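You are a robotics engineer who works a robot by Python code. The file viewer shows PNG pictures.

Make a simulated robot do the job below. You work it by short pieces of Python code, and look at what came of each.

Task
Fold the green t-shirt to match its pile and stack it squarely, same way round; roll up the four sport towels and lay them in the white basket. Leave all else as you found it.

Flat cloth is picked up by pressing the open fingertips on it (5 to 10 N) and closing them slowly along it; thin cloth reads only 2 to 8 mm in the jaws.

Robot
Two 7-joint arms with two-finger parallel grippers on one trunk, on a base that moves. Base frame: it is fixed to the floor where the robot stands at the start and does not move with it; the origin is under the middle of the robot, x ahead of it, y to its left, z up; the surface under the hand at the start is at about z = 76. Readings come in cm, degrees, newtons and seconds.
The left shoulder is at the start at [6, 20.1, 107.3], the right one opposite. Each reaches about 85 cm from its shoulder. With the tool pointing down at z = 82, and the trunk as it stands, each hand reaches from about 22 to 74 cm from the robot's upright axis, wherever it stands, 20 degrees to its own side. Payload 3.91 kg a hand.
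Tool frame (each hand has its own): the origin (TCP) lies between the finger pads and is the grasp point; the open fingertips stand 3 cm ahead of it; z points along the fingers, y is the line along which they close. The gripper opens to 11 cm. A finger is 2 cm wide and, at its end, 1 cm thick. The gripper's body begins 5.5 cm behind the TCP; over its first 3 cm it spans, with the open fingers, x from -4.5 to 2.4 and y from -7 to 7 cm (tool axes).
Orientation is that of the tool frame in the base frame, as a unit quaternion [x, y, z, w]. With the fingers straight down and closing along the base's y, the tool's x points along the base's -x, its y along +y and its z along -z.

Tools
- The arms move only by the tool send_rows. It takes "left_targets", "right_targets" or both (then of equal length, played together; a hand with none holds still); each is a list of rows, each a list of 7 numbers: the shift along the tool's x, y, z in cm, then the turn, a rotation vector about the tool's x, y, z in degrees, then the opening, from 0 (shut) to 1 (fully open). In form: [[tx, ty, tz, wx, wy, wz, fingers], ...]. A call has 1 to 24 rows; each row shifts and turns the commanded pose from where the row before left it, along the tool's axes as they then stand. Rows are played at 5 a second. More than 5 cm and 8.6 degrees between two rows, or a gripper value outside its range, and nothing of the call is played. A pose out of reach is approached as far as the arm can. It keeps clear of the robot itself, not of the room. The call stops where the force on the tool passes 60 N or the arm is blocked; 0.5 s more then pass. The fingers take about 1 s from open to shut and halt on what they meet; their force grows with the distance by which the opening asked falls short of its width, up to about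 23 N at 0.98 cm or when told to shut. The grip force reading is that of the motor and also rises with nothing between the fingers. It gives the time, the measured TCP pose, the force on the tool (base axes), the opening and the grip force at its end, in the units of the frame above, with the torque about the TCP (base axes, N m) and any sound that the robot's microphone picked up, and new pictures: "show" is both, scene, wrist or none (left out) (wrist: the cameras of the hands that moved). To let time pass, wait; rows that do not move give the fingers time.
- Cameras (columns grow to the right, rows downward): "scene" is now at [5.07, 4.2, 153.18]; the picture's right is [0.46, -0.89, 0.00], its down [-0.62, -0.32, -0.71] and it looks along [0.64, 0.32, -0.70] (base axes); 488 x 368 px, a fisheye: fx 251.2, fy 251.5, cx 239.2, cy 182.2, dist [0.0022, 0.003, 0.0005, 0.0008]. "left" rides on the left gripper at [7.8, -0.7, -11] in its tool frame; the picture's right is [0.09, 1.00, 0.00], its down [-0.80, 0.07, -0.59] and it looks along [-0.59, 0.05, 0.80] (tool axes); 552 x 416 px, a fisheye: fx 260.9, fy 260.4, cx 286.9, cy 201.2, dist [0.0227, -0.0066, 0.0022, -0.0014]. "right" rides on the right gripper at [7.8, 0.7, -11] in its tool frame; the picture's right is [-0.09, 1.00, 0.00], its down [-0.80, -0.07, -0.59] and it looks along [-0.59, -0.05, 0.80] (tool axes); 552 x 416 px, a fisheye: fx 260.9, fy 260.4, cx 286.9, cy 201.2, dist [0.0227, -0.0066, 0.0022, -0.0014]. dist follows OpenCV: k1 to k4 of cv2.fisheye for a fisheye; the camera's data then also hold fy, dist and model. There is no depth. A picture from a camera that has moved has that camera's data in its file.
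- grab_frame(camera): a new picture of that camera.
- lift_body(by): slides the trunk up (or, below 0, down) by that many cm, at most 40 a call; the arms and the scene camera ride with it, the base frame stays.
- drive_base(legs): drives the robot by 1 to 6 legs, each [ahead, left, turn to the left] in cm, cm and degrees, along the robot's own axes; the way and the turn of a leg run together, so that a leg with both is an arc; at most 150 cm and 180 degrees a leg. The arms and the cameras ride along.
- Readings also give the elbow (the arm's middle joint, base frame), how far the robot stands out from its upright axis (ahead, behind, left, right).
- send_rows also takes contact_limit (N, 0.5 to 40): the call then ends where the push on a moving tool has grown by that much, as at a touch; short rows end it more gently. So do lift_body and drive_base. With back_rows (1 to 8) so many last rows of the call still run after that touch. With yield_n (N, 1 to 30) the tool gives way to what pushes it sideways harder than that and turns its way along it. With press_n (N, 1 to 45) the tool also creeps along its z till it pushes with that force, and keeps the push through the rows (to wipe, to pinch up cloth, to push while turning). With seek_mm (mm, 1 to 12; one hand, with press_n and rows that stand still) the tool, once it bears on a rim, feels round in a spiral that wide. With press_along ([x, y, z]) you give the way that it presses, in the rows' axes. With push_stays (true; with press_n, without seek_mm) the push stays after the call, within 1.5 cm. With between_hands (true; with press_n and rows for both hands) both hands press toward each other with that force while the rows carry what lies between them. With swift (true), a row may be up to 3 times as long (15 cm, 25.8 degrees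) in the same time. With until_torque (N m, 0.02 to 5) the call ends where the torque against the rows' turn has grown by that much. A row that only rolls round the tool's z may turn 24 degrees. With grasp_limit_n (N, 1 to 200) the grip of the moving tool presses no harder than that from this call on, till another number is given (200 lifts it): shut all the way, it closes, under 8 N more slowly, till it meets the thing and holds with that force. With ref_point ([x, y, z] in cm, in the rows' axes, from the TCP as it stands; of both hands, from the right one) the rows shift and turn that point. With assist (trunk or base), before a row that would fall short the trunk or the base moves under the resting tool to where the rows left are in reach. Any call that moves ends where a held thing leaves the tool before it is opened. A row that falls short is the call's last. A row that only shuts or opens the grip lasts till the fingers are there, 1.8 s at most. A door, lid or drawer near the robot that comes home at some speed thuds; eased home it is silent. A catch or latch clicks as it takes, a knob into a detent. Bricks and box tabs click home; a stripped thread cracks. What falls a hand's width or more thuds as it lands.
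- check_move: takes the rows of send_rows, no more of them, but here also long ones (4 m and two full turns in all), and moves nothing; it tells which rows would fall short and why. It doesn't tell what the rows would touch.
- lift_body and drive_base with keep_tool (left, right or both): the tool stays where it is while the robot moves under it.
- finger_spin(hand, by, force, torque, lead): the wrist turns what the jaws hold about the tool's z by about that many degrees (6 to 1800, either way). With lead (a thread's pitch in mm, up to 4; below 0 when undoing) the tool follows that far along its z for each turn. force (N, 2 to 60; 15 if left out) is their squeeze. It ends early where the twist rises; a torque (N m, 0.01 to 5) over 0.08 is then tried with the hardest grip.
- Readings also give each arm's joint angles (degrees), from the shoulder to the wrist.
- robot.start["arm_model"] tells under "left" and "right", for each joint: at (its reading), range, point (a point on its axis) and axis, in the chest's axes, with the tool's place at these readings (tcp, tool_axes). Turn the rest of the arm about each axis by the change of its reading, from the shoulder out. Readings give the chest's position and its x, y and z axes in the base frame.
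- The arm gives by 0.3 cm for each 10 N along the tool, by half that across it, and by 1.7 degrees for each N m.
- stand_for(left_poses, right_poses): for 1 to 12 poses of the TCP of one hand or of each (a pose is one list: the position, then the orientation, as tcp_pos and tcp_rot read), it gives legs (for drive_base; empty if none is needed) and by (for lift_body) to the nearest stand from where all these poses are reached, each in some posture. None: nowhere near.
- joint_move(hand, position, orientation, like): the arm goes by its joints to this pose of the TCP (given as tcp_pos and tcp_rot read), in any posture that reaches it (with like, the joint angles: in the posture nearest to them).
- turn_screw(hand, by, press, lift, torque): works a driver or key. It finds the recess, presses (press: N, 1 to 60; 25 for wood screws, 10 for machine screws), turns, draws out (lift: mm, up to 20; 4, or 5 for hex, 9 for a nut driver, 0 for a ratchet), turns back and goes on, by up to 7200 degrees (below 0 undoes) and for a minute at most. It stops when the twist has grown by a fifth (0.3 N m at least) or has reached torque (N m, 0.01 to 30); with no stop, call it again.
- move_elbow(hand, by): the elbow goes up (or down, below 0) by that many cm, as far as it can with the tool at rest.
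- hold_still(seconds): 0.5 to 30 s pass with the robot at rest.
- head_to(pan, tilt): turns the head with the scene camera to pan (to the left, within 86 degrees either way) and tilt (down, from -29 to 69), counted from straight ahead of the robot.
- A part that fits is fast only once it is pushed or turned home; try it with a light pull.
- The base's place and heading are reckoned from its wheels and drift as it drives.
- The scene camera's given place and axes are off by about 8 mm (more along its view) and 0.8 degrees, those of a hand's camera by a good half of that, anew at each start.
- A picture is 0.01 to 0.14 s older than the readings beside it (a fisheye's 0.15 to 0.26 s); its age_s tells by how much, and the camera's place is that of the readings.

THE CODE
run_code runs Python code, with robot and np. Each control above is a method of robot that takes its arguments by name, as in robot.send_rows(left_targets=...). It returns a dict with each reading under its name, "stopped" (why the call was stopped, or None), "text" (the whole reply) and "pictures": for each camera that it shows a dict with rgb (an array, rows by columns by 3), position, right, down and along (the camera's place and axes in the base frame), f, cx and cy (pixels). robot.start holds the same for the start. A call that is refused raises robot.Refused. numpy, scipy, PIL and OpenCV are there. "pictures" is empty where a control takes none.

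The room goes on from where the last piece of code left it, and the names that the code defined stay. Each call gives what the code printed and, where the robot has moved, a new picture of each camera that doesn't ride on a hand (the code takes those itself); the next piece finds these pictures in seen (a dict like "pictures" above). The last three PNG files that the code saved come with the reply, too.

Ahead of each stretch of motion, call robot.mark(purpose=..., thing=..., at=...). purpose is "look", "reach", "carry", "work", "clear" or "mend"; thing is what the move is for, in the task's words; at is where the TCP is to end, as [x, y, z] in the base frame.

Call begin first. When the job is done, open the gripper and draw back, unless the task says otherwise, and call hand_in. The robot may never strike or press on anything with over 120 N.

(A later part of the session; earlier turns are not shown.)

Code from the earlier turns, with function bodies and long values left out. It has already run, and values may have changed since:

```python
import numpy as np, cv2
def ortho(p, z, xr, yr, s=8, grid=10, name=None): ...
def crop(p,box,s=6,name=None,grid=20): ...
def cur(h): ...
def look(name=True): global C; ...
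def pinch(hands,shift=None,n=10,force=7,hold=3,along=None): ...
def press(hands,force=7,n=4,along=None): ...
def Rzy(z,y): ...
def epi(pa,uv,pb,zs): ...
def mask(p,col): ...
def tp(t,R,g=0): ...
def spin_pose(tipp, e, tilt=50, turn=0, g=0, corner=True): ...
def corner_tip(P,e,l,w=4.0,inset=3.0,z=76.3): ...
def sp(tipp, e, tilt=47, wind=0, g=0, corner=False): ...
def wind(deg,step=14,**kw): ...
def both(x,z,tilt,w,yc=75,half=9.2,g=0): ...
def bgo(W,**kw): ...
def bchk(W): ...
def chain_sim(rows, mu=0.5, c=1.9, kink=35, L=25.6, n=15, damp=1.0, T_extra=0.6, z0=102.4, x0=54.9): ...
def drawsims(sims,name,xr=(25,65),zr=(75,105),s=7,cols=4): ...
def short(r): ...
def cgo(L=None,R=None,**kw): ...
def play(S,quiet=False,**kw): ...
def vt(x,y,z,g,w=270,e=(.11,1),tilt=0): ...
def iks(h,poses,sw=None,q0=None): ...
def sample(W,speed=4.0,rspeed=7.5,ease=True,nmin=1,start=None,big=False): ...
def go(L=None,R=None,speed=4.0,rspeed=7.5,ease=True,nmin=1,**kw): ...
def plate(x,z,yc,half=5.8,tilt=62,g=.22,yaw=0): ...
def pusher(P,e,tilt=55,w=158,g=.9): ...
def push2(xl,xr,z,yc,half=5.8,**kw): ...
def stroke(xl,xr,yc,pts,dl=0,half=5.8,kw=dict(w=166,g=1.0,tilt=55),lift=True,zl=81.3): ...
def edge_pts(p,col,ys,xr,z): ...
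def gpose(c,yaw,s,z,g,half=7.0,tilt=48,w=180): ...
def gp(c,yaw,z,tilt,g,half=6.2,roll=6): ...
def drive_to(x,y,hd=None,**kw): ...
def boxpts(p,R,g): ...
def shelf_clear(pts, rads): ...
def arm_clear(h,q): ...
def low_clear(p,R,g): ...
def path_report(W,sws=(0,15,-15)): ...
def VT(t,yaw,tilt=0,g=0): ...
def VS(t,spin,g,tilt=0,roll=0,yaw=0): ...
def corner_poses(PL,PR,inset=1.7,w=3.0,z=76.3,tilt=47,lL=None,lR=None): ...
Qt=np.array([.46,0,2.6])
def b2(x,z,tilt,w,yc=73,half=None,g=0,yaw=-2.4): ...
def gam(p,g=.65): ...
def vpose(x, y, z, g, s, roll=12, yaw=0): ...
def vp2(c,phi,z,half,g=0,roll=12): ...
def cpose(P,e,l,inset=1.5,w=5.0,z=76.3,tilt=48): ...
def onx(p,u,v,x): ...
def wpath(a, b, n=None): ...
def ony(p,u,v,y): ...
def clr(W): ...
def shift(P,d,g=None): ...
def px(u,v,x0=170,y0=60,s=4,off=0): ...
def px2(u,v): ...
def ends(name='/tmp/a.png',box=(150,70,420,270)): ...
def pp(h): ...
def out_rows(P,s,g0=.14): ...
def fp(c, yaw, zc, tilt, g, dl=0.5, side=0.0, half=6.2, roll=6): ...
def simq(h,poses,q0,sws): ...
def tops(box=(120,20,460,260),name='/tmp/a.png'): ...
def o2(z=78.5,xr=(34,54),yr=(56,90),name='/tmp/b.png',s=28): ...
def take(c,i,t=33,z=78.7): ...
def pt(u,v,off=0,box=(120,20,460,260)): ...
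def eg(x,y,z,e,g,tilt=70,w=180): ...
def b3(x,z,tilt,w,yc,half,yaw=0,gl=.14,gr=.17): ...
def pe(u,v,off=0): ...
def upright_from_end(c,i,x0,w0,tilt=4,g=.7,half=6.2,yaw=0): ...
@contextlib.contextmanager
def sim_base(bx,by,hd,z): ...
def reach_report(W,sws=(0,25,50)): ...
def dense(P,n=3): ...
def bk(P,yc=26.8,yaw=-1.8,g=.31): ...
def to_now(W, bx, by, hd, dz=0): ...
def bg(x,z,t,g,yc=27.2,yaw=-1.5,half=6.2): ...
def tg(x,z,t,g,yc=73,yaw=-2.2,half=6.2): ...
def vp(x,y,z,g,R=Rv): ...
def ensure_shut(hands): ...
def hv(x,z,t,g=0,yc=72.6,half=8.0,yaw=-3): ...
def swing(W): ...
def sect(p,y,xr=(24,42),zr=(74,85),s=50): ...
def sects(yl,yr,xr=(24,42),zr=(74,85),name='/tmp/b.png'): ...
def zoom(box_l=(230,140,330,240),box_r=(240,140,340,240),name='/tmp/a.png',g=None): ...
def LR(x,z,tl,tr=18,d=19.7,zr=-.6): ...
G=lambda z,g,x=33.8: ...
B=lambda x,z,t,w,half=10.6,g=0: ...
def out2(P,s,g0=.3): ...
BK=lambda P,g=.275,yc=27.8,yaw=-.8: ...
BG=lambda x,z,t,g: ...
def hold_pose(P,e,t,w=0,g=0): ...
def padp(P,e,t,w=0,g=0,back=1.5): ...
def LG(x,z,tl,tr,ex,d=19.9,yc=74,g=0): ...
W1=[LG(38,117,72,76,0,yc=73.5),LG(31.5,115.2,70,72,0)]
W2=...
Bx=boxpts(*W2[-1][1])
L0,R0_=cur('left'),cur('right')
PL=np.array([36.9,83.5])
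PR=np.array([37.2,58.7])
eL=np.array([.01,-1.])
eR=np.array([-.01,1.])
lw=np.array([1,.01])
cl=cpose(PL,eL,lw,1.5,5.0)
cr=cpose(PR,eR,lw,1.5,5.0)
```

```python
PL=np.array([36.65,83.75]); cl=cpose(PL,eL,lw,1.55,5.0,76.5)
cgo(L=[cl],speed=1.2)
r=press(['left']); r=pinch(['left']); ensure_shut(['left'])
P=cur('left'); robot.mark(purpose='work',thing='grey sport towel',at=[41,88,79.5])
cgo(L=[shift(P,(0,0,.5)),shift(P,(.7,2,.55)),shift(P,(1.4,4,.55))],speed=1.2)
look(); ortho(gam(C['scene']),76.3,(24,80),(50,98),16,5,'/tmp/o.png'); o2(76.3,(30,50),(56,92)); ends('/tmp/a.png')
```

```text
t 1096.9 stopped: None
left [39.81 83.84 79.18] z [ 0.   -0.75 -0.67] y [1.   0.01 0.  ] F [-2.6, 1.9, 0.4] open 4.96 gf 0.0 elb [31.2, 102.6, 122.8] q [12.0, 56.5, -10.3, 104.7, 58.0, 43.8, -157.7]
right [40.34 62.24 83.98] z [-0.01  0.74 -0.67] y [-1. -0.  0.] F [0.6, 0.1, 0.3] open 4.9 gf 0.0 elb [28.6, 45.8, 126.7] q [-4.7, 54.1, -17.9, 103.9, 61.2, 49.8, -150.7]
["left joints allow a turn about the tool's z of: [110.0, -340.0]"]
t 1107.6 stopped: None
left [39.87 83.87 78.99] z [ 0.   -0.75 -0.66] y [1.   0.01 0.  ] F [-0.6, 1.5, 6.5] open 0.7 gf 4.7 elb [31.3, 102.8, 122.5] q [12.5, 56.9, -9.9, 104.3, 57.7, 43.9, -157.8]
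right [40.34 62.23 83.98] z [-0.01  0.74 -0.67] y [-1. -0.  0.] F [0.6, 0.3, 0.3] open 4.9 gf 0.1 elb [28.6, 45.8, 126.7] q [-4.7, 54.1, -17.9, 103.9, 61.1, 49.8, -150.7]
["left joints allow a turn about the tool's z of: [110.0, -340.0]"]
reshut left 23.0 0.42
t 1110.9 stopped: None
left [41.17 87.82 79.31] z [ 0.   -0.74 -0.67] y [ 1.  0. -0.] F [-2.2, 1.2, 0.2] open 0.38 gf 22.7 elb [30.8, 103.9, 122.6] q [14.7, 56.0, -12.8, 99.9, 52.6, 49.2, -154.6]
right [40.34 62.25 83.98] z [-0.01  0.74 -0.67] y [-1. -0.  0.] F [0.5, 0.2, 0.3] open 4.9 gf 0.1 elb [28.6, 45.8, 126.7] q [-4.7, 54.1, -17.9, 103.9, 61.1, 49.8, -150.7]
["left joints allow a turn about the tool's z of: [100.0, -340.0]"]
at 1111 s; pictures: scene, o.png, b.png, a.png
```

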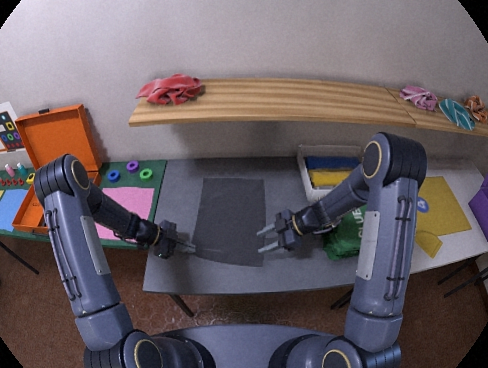

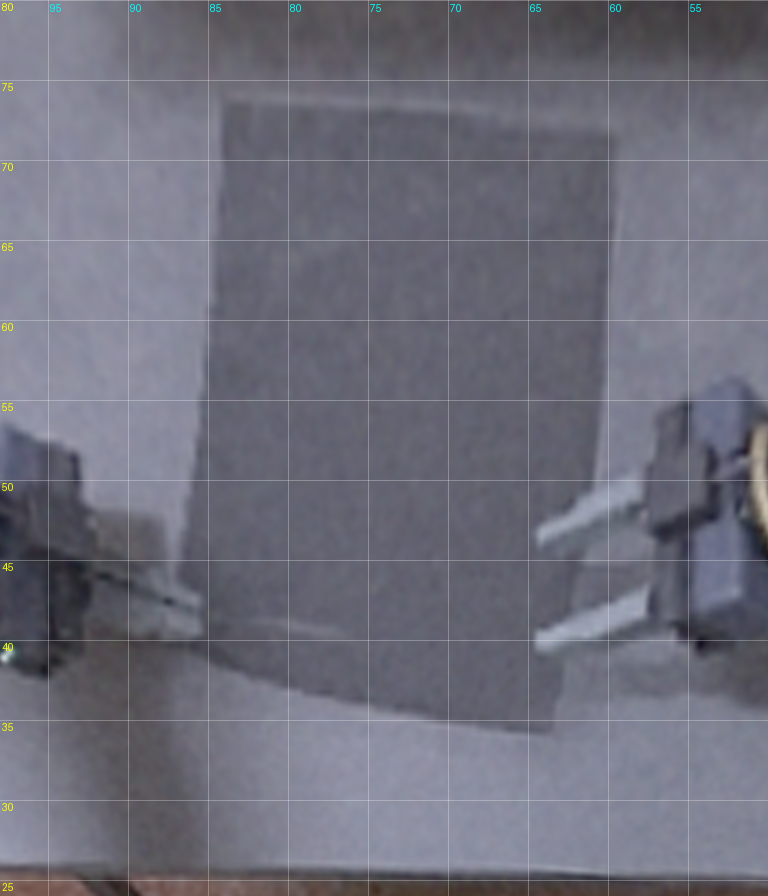

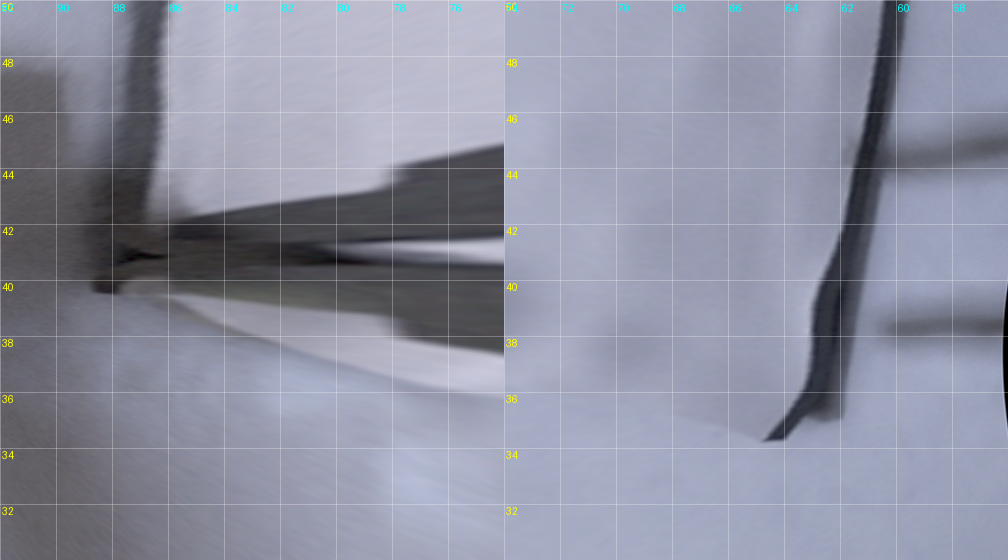

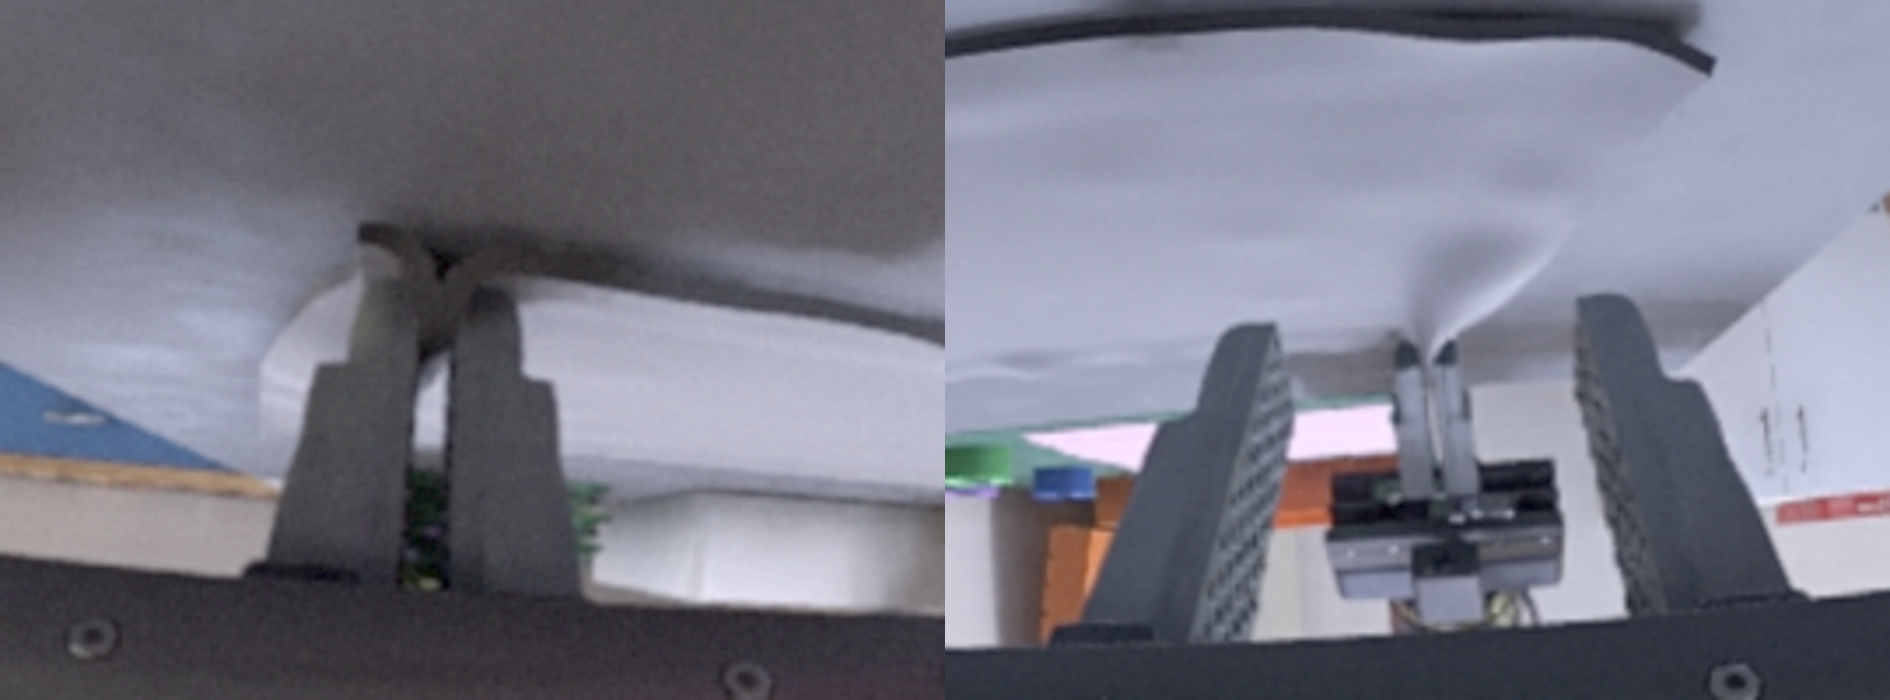

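```python
PR=np.array([34.85,62.8]); eR2=np.array([.14,1.]); l2=np.array([1,-.14])
cr=cpose(PR,eR2,l2,1.55,5.0,76.5); print(boxpts(*cr)[:,1].min())
robot.mark(purpose='reach',thing='grey sport towel',at=[float(x) for x in cr[0]])
cgo(R=[shift(cr,(0,0,2)),cr],speed=1.5)
r=press(['right']); r=pinch(['right']); ensure_shut(['right'])
look(); ends('/tmp/a.png')
for h in ('left','right'):
    p,R,g=cur(h); print(h,p+R.apply(Qt))
```

```text
45.52631574664724
t 1112.2 stopped: None
left [41.2 87.8 79.3] z [ 0.   -0.74 -0.67] y [ 1.    0.01 -0.  ] F [-2.2, 1.3, 0.1] open 0.38 gf 23.0 elb [30.8, 103.8, 122.6] q [14.6, 56.0, -12.9, 99.9, 52.6, 49.2, -154.5]
right [37.89 62.29 79.24] z [ 0.1   0.74 -0.67] y [-0.99  0.13 -0.  ] F [0.2, 0.1, 0.3] open 4.9 gf 0.0 elb [29.9, 43.0, 123.5] q [2.9, 58.3, -11.7, 110.4, 75.3, 39.5, -165.7]
["right joints allow a turn about the tool's z of: [340.0, -120.0]"]
t 1122.8 stopped: None
left [41.18 87.81 79.31] z [-0.   -0.74 -0.67] y [ 1.  0. -0.] F [-2.3, 1.6, 0.2] open 0.38 gf 23.0 elb [30.8, 103.8, 122.6] q [14.6, 56.0, -12.9, 99.8, 52.6, 49.2, -154.5]
right [37.92 62.3  78.95] z [ 0.1   0.74 -0.66] y [-0.99  0.13 -0.  ] F [-0.2, 1.2, 6.9] open 0.67 gf 4.4 elb [30.1, 42.7, 123.0] q [3.6, 59.0, -11.3, 109.8, 74.9, 39.8, -165.9]
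["right joints allow a turn about the tool's z of: [340.0, -120.0]"]
reshut right 22.9 0.42
left [41.19 86.19 77.23]
right [38.12 63.89 76.95]
at 1124 s; pictures: scene, a.png
```

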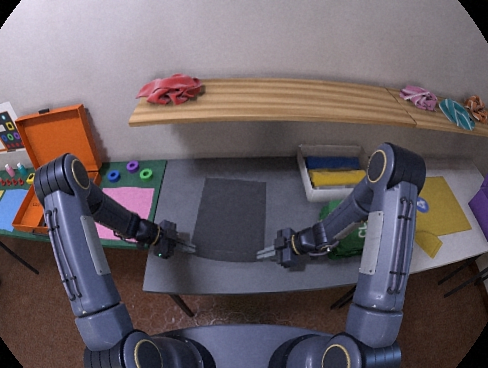

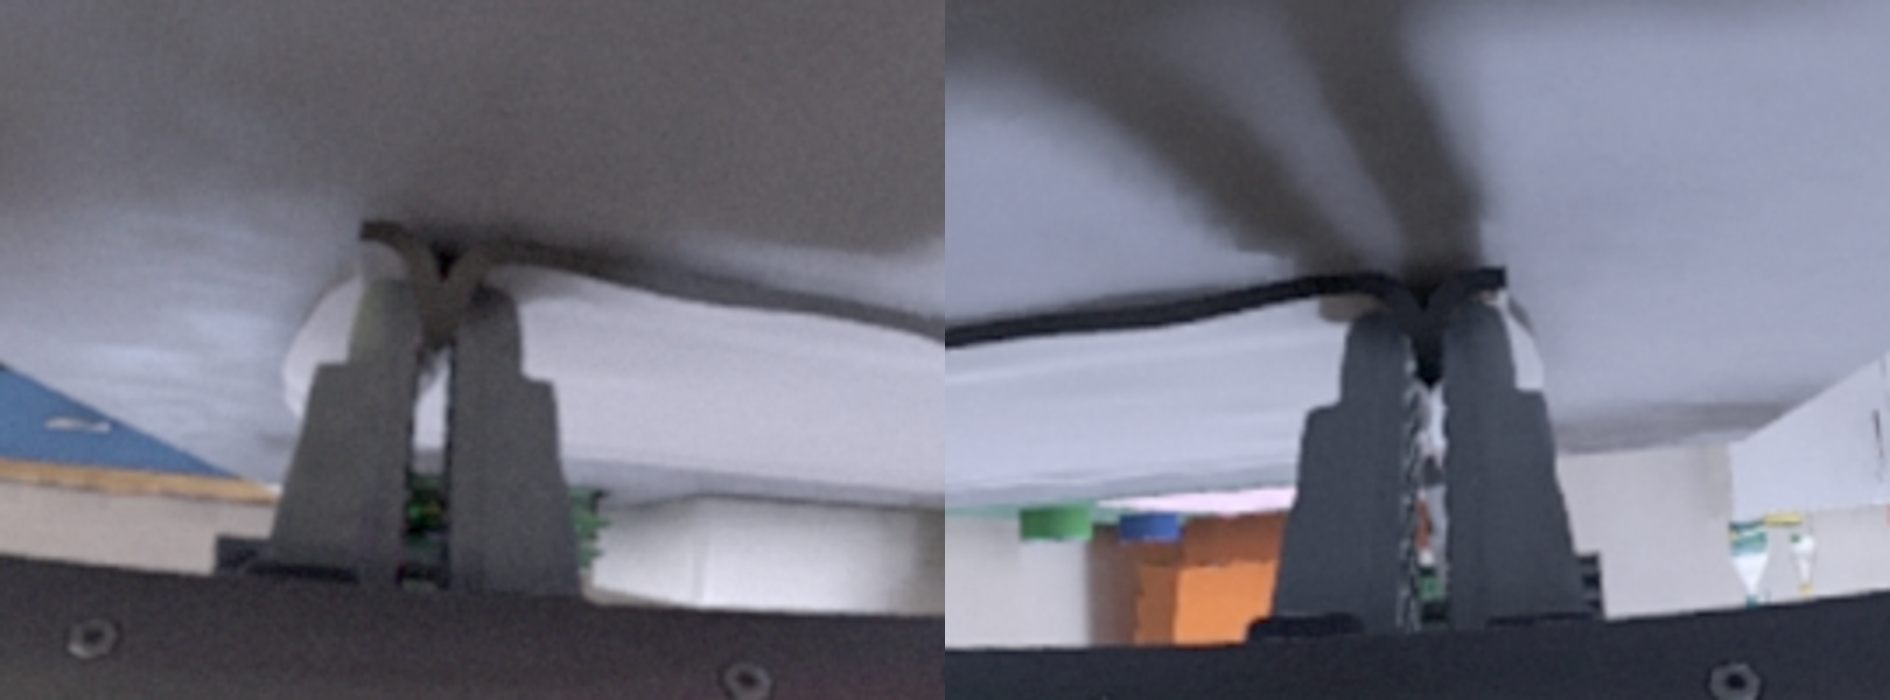

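```python
robot.mark(purpose='work',thing='grey sport towel',at=[46,87,114])
YC=74.2; YW=-2
B=lambda x,z,t,w,half=11.3,g=0: b2(x,z,t,w,YC,half,g,YW)
bgo([b2(40.2,80,50,0,74.9,11.25,0,-6),b2(42,88,58,0,74.6,11.28,0,-4),B(44.5,101,75,0),B(46,114,88,0,11.33)])
look(); ends('/tmp/a.png'); crop(gam(C['scene']),(150,120,330,260),6,'/tmp/b.png',0)
```

```text
t 1126.8 stopped: None
left [ 46.35  88.15 114.63] z [-0.03 -1.   -0.03] y [ 1.   -0.03  0.  ] F [-3.9, -0.6, -0.5] open 0.38 gf 22.9 elb [20.8, 105.7, 132.5] q [16.4, 31.9, -3.5, 86.3, 63.4, 95.9, -124.0]
right [ 45.39  60.73 114.32] z [ 0.04  1.   -0.05] y [-1.    0.04  0.  ] F [-0.4, 3.1, -0.9] open 0.42 gf 23.3 elb [19.1, 40.0, 133.8] q [3.5, 32.3, -6.5, 92.5, 69.2, 86.1, -126.0]
["left joints allow a turn about the tool's z of: [50.0, -300.0]", "right joints allow a turn about the tool's z of: [300.0, -50.0]"]
at 1129 s; pictures: scene, a.png, b.png
```

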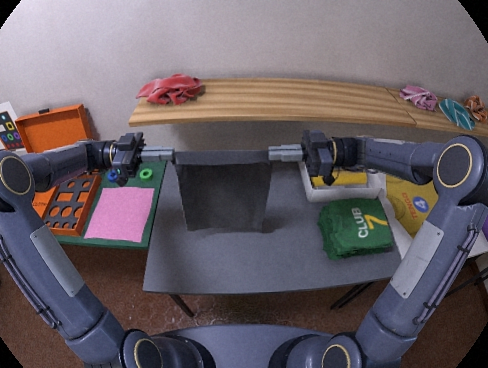

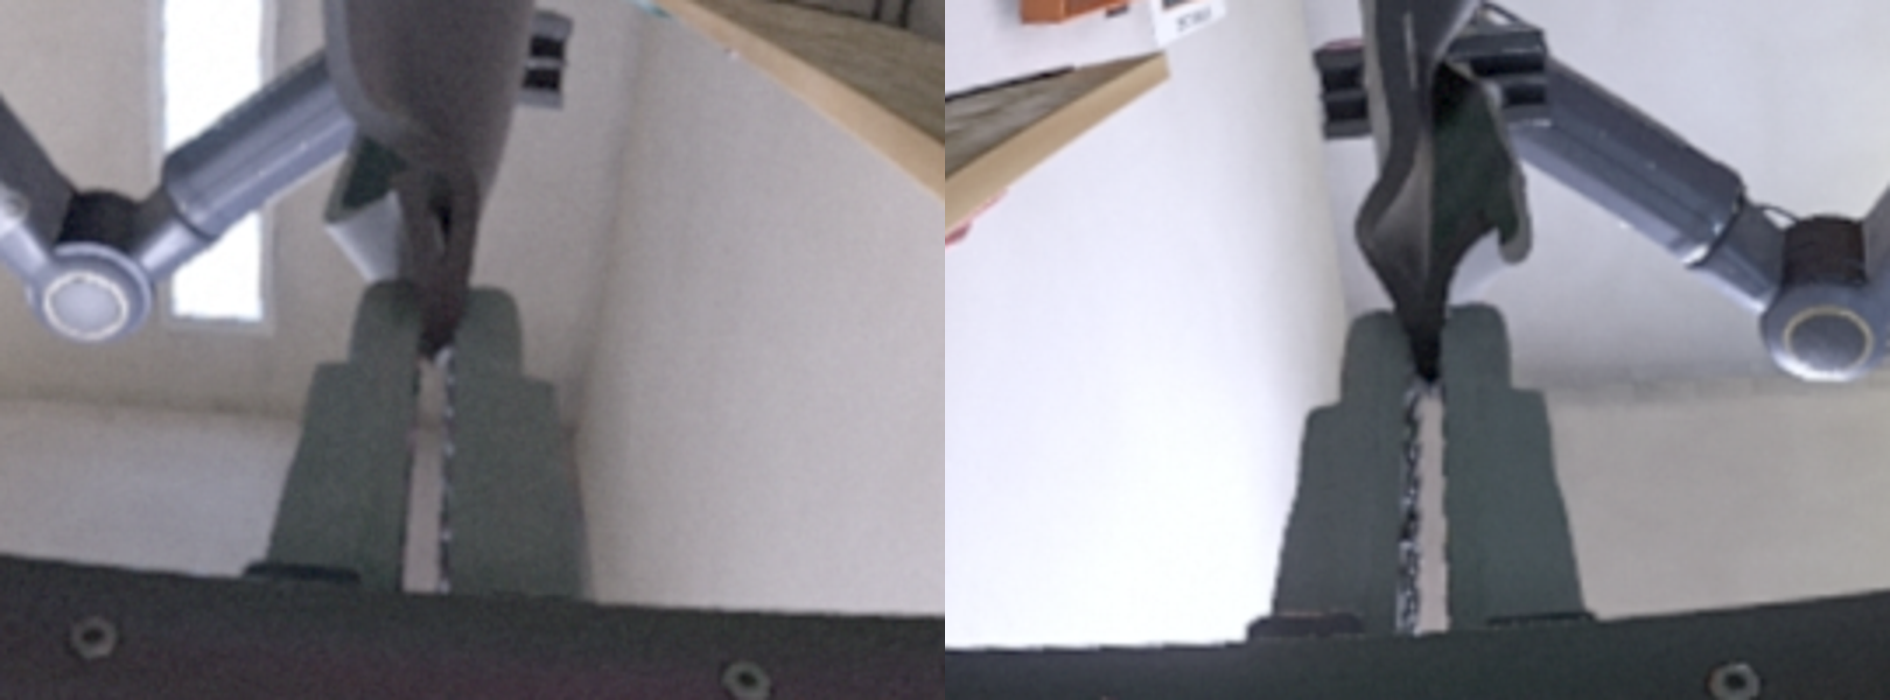

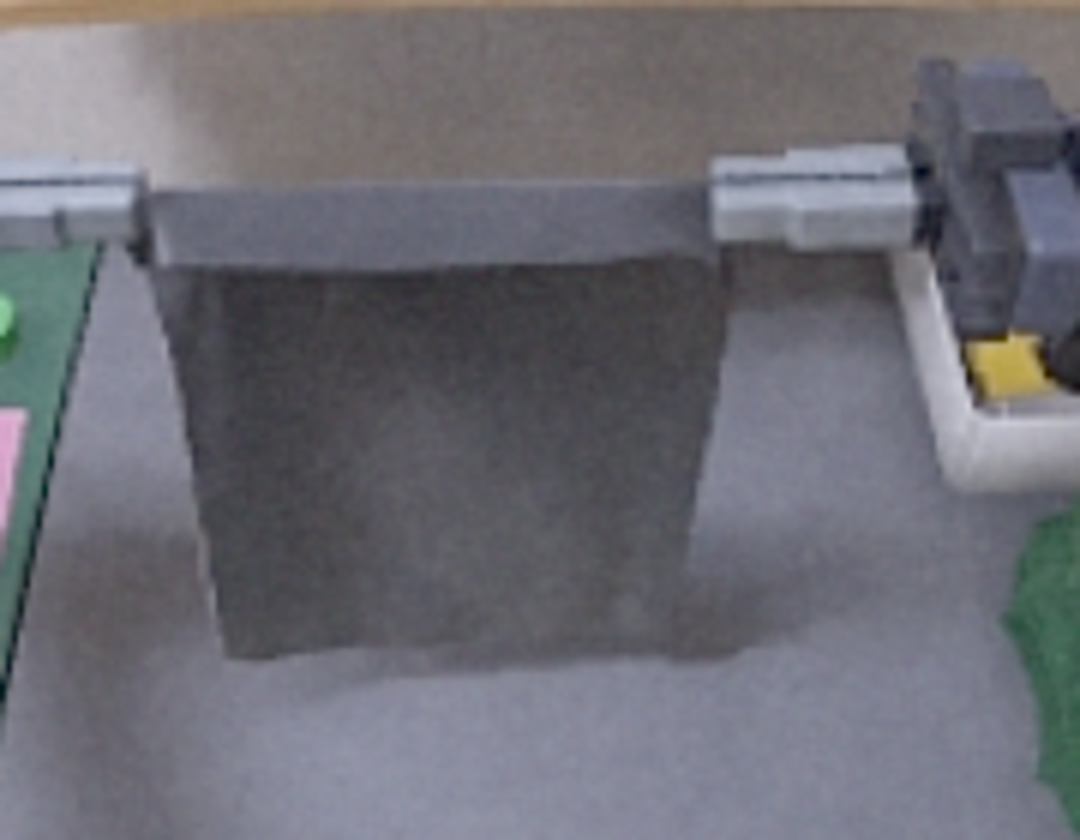

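```python
W=[B(46,114,88,45*(i+1),11.3) for i in range(4)]+[B(46,114-3*(i+1)/4,88,180+30*(i+1),11.3) for i in range(4)]
bgo(W,rspeed=14)
look(); ends('/tmp/a.png'); crop(gam(C['scene']),(150,120,330,260),6,'/tmp/b.png',10)
```

```text
t 1136.4 stopped: None
left [ 46.14  88.07 111.14] z [-0.04 -1.   -0.03] y [ 0.5  -0.05  0.86] F [-3.9, -0.1, -0.1] open 0.35 gf 22.7 elb [24.1, 101.0, 132.2] q [2.5, 37.5, -26.4, 87.8, 71.3, 104.3, 167.5]
right [ 45.14  60.33 111.23] z [ 0.03  1.   -0.03] y [-0.5  -0.01 -0.86] F [-0.1, 2.5, -0.9] open 0.38 gf 22.8 elb [21.9, 44.6, 133.3] q [-8.8, 38.2, -27.3, 93.7, 77.4, 96.2, 166.2]
["left joints allow a turn about the tool's z of: [350.0, 0.0]", "right joints allow a turn about the tool's z of: [0.0, -340.0]"]
at 1138 s; pictures: scene, a.png, b.png
```

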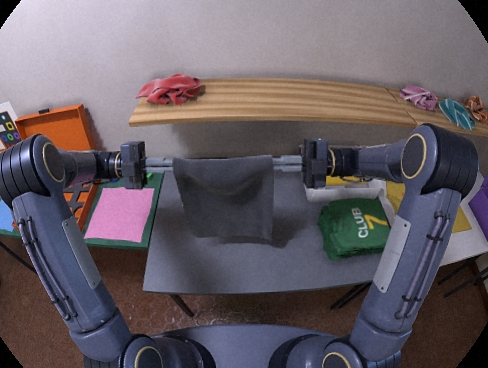

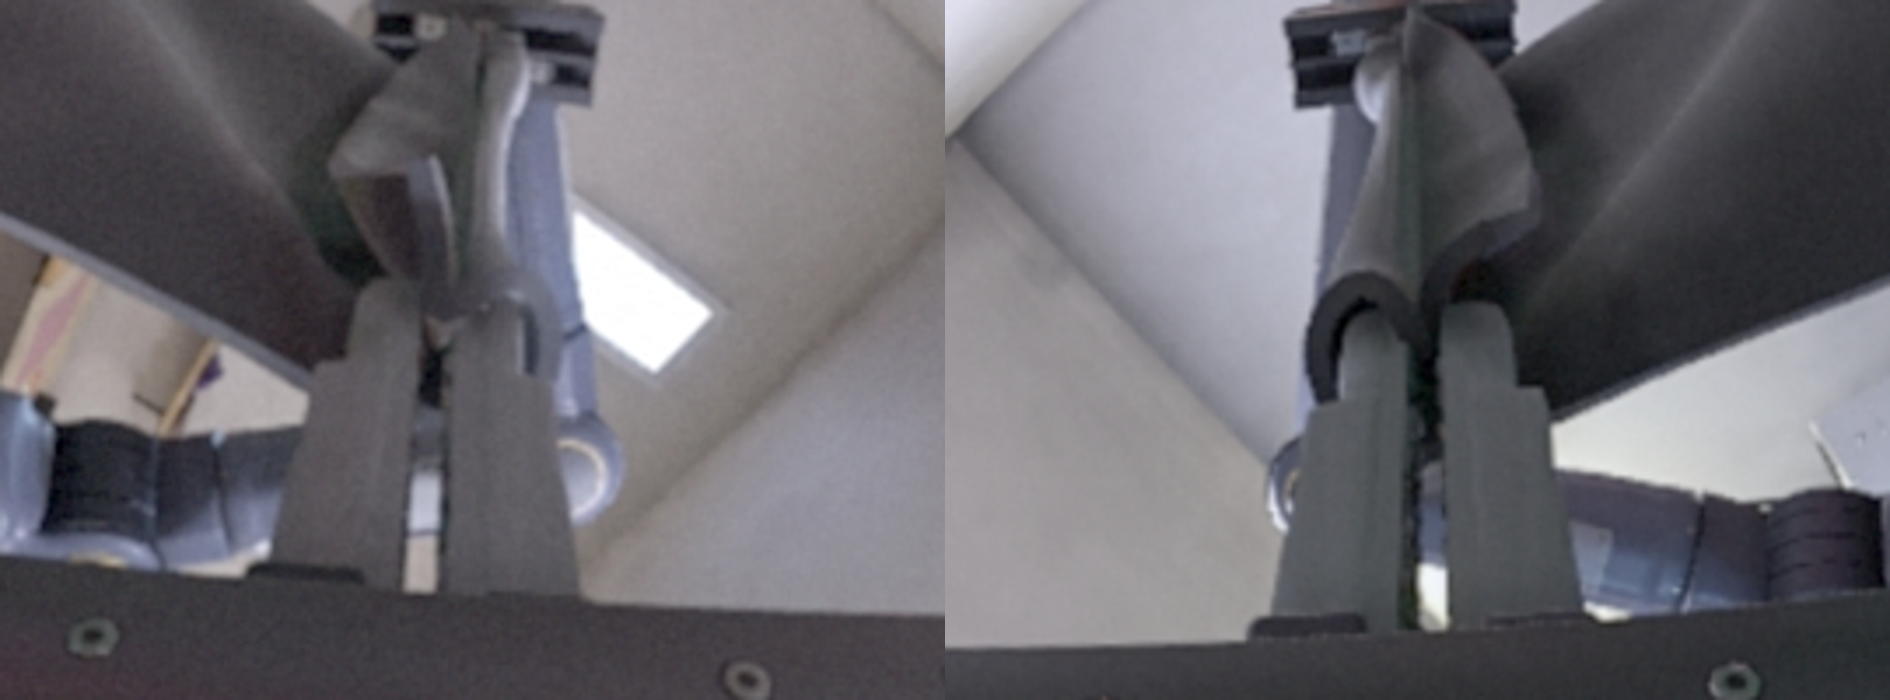

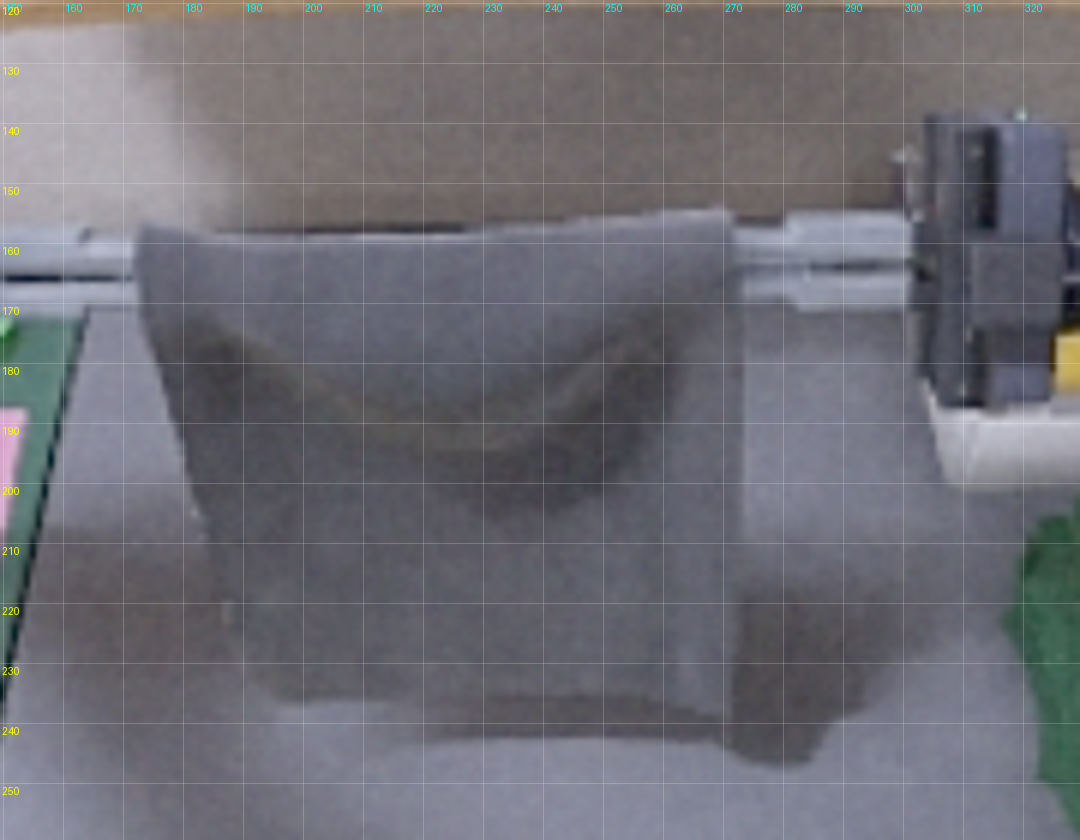

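```python
print(onx(C['scene'],235,234,44),onx(C['scene'],235,228.5,44))
W1=[B(50,107.3,86,300),B(54.6,105.3,84,300)]
clr(W1); bgo(W1,speed=3)
look(); crop(gam(C['scene']),(150,120,330,260),6,'/tmp/b.png',10)
```

```text
[44.   71.8  80.95] [44.   71.74 84.4 ]
[100.8, 100.8] [6.0, 5.9]
[99.2, 99.2] [2.1, 1.6]
t 1139.3 stopped: None
left [ 54.65  88.11 105.83] z [-0.03 -0.99 -0.1 ] y [ 0.49 -0.11  0.86] F [-3.8, -0.2, -0.3] open 0.35 gf 23.3 elb [31.2, 97.8, 125.3] q [1.1, 55.3, -35.0, 66.2, 81.3, 107.9, 171.8]
right [ 53.67  60.38 105.85] z [ 0.04  0.99 -0.1 ] y [-0.5  -0.07 -0.87] F [-0.2, 2.6, -1.1] open 0.38 gf 22.9 elb [28.4, 45.6, 127.0] q [-4.5, 53.4, -25.1, 72.9, 79.1, 94.8, 171.1]
["left joints allow a turn about the tool's z of: [350.0, 0.0]", "right joints allow a turn about the tool's z of: [0.0, -350.0]"]
at 1142 s; pictures: scene, b.png
```

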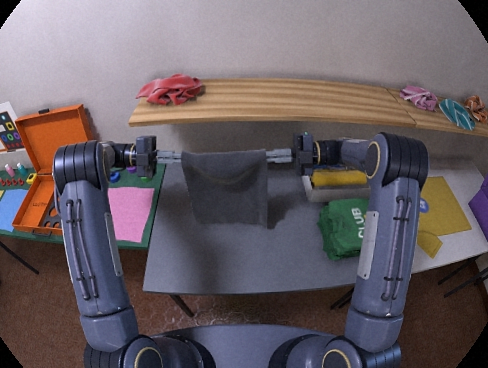

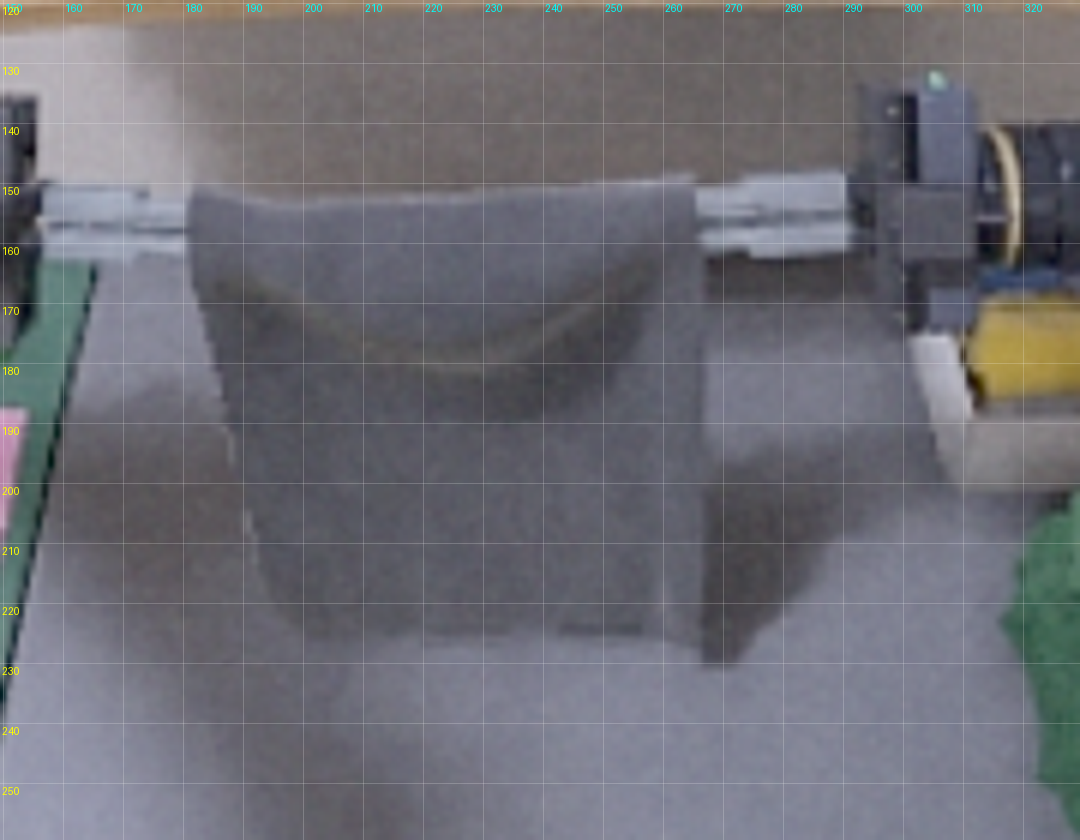

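```python
SW=[B(47.6,103,82,304),B(42.5,97,80,311),B(39.1,91.2,76,319),B(36.2,86.2,70,327),B(33.7,82.2,62,334),B(32.1,79.5,56,340),B(31.5,78.1,52,344)]
print(bchk(SW)['text']); swing(SW)
look(); sects(86.6,61.6); ortho(gam(C['scene']),76.3,(22,62),(52,96),20,2,'/tmp/o.png')
```

```text
every row is in reach
every row is in reach
t 1144.2 stopped: None
left [31.69 87.37 80.09] z [-0.03 -0.79 -0.61] y [ 0.96 -0.21  0.21] F [-2.1, -3.0, 3.0] open 0.35 gf 23.1 elb [33.6, 92.2, 121.8] q [-6.4, 65.1, -46.0, 116.0, 78.1, 73.4, 160.6]
right [30.71 61.02 80.08] z [ 0.02  0.79 -0.62] y [-0.97 -0.14 -0.21] F [0.5, 5.5, 1.1] open 0.38 gf 23.0 elb [31.3, 51.2, 123.3] q [-12.0, 64.1, -36.0, 119.8, 85.7, 63.9, 162.2]
["left joints allow a turn about the tool's z of: [360.0, -10.0]", "right joints allow a turn about the tool's z of: [10.0, -360.0]"]
at 1144 s; pictures: scene, b.png, o.png
```

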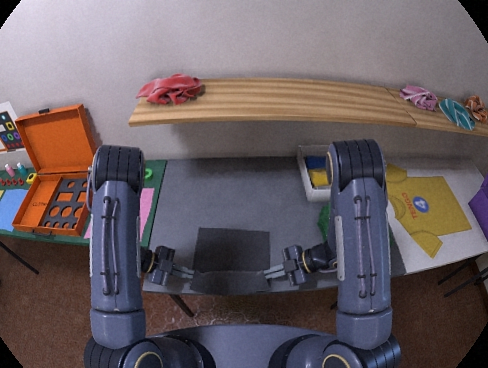

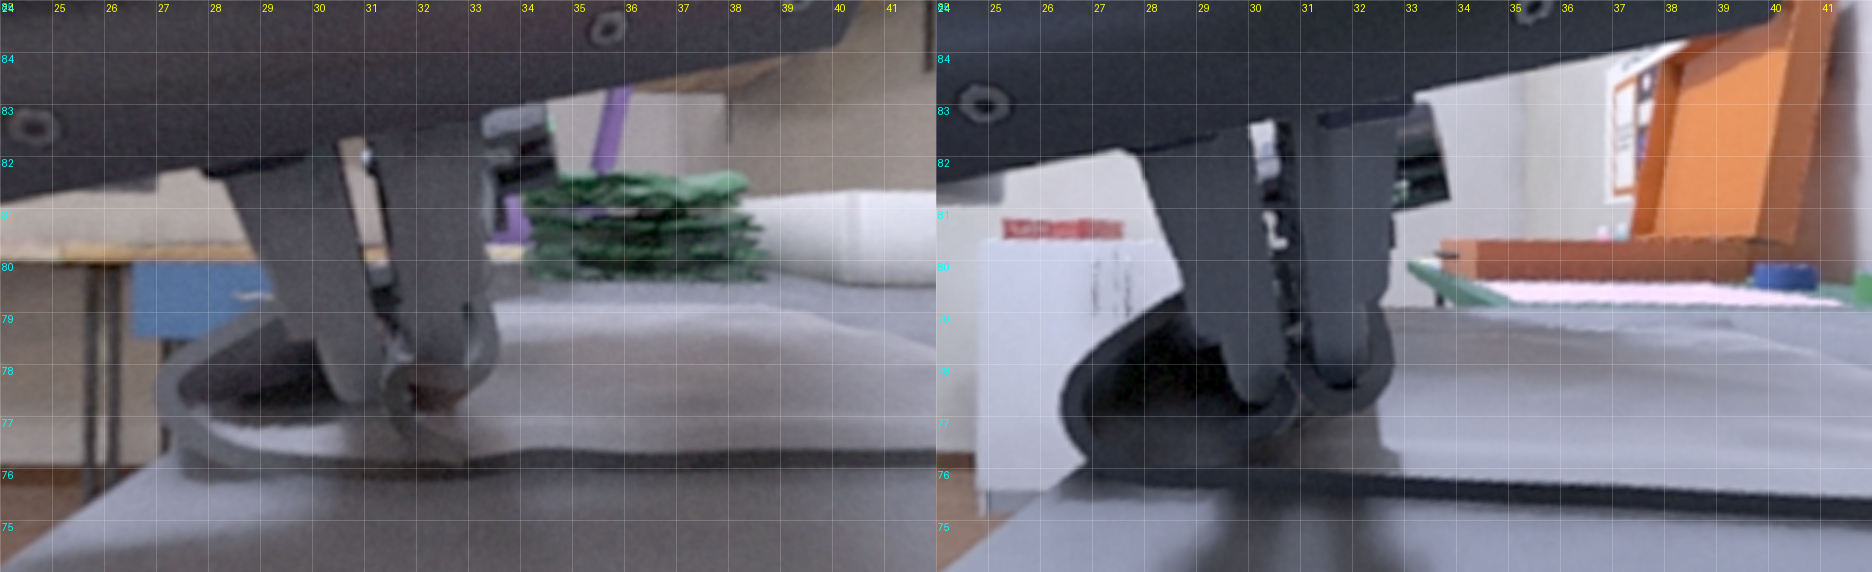

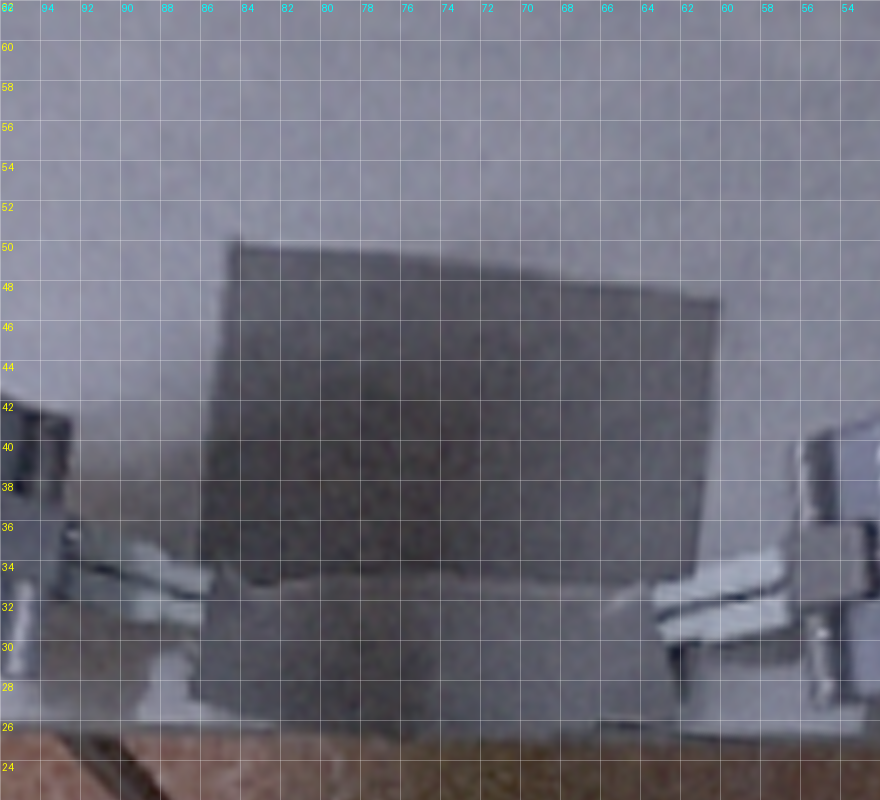

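```python
robot.mark(purpose='work',thing='grey sport towel',at=[31.2,87,83])
P=cur('left'); eL=(-.05,-1); eR=(.05,1)
cgo(L=out_rows(P,1),speed=1.6,ease=False)
U=[sp((31.6,91.3,82.3),eL,50,270,.4),sp((31.5,90.5,83),eL,50,180,.5),sp((31.4,89,83),eL,50,90,.58),sp((31.3,87,82.6),eL,49,25,.6),sp((31.2,85.6,81.6),eL,49,0,.6)]
cgo(L=U,rspeed=22)
look(); sects(86.4,61.6); ortho(gam(C['scene']),78,(22,56),(52,94),22,2,'/tmp/o.png')
```

```text
t 1145.4 stopped: None
left [31.97 93.11 82.53] z [-0.03 -0.79 -0.62] y [ 0.96 -0.2   0.21] F [-2.6, 1.7, -0.4] open 3.26 gf 0.0 elb [32.7, 95.3, 123.2] q [-2.0, 60.6, -51.6, 112.7, 69.2, 78.4, 162.6]
right [30.82 60.87 80.13] z [ 0.03  0.79 -0.62] y [-0.97 -0.14 -0.21] F [0.5, 0.3, 0.3] open 0.38 gf 22.8 elb [31.2, 51.2, 123.4] q [-12.0, 63.9, -36.3, 119.8, 85.5, 63.8, 162.2]
["left joints allow a turn about the tool's z of: [360.0, -10.0]"]
t 1149.2 stopped: None
left [31.32 87.85 83.56] z [-0.04 -0.75 -0.66] y [ 1.   -0.05  0.01] F [-2.5, 1.9, -0.1] open 6.59 gf 0.1 elb [22.4, 113.0, 125.2] q [38.3, 43.8, 11.8, 120.1, 29.8, 35.0, -146.9]
right [30.84 60.91 80.13] z [ 0.03  0.79 -0.62] y [-0.97 -0.14 -0.22] F [0.4, 0.4, 0.1] open 0.38 gf 22.8 elb [31.3, 51.2, 123.4] q [-12.0, 64.0, -36.2, 119.7, 85.6, 63.8, 162.2]
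["left joints allow a turn about the tool's z of: [110.0, -350.0]"]
at 1149 s; pictures: scene, b.png, o.png
```

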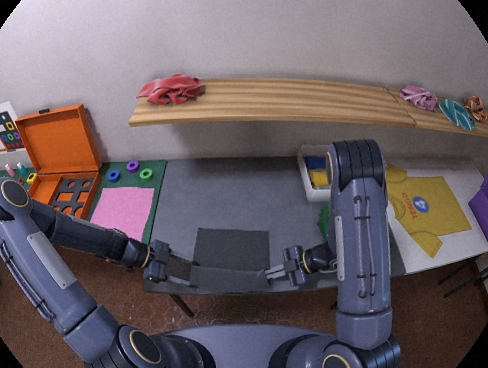

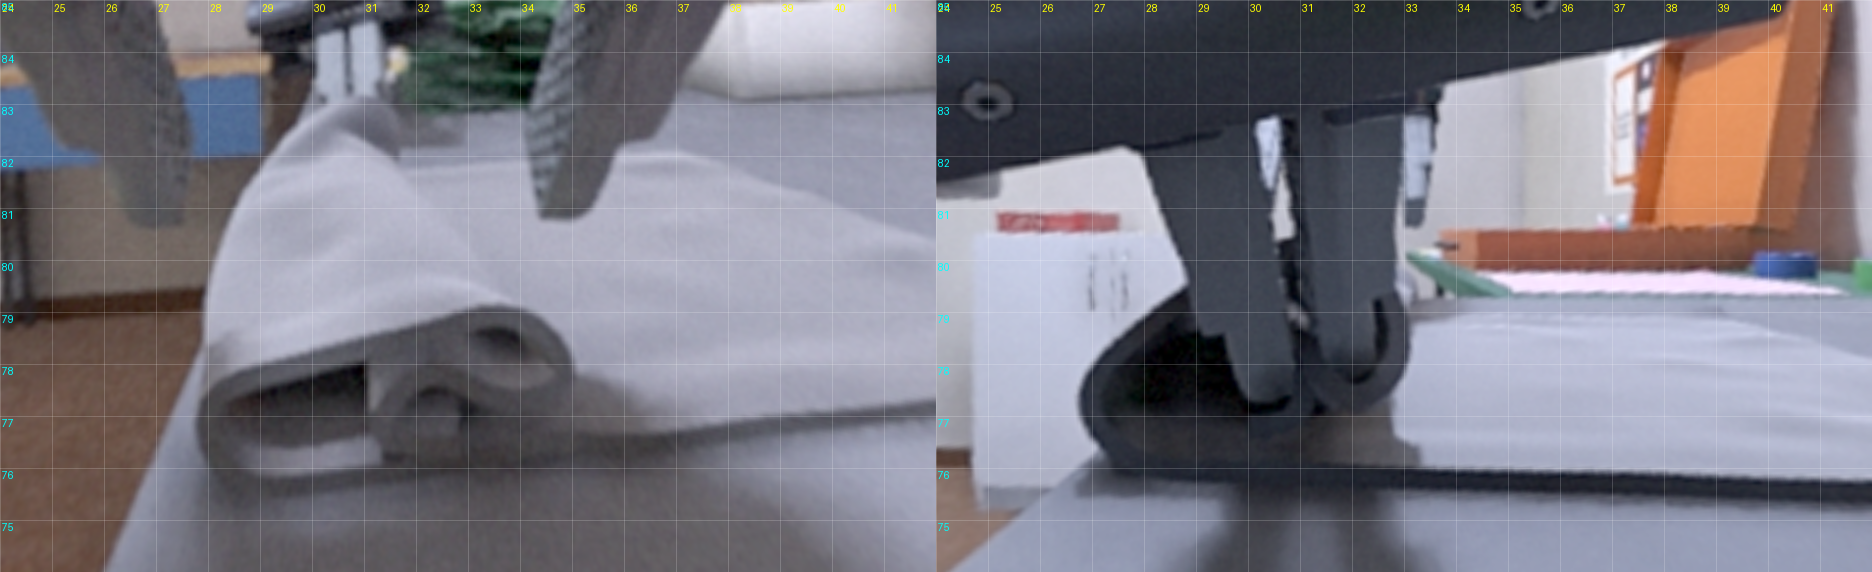

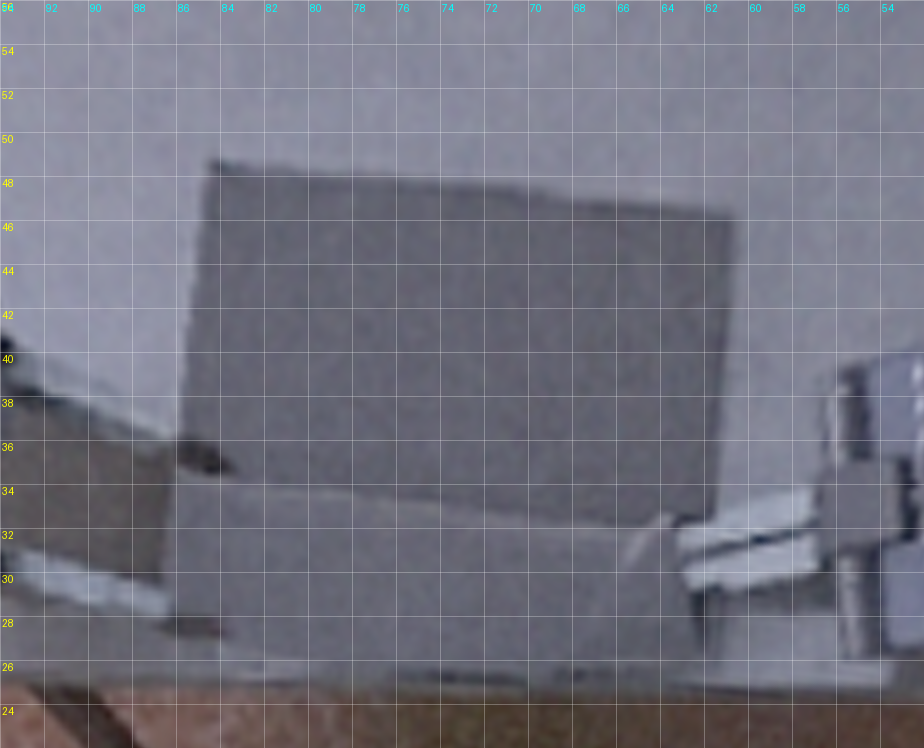

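```python
G=lambda z,g,x=32.5: sp((x,84.5,z),eL,49,0,g)
cgo(L=[sp((32.4,85,80.2),eL,49,0,.57),G(78.8,.55),G(77.35,.55)],speed=1.5)
play({'left':[G(77.35,g,x) for g,x in ((.44,32.25),(.33,32.05),(.22,31.9),(.11,31.85),(0,31.85),(0,31.85),(0,31.85))]})
look(); sects(86.4,61.6)
```

```text
t 1150.7 stopped: None
left [32.55 86.78 79.31] z [-0.04 -0.76 -0.65] y [ 1.   -0.05 -0.01] F [-2.9, 1.3, 1.8] open 6.02 gf 0.0 elb [25.2, 113.7, 120.7] q [38.4, 53.0, 12.1, 114.8, 29.5, 32.0, -147.8]
right [30.82 60.9  80.14] z [ 0.03  0.79 -0.62] y [-0.97 -0.14 -0.22] F [0.6, 0.3, 0.2] open 0.38 gf 23.4 elb [31.3, 51.2, 123.4] q [-12.0, 64.0, -36.2, 119.7, 85.6, 63.8, 162.2]
["left joints allow a turn about the tool's z of: [100.0, -350.0]"]
t 1153.2 stopped: None
left [31.97 86.75 79.42] z [-0.03 -0.75 -0.66] y [ 1.   -0.05  0.  ] F [-2.1, 1.2, 4.5] open 1.09 gf 22.1 elb [24.8, 114.0, 120.8] q [39.4, 52.5, 12.8, 116.5, 29.6, 30.3, -148.8]
right [30.83 60.9  80.13] z [ 0.03  0.79 -0.62] y [-0.97 -0.14 -0.21] F [0.5, 0.4, 0.2] open 0.38 gf 22.9 elb [31.3, 51.2, 123.4] q [-11.9, 64.0, -36.2, 119.7, 85.6, 63.8, 162.2]
["left joints allow a turn about the tool's z of: [100.0, -350.0]"]
at 1153 s; pictures: scene, b.png
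```

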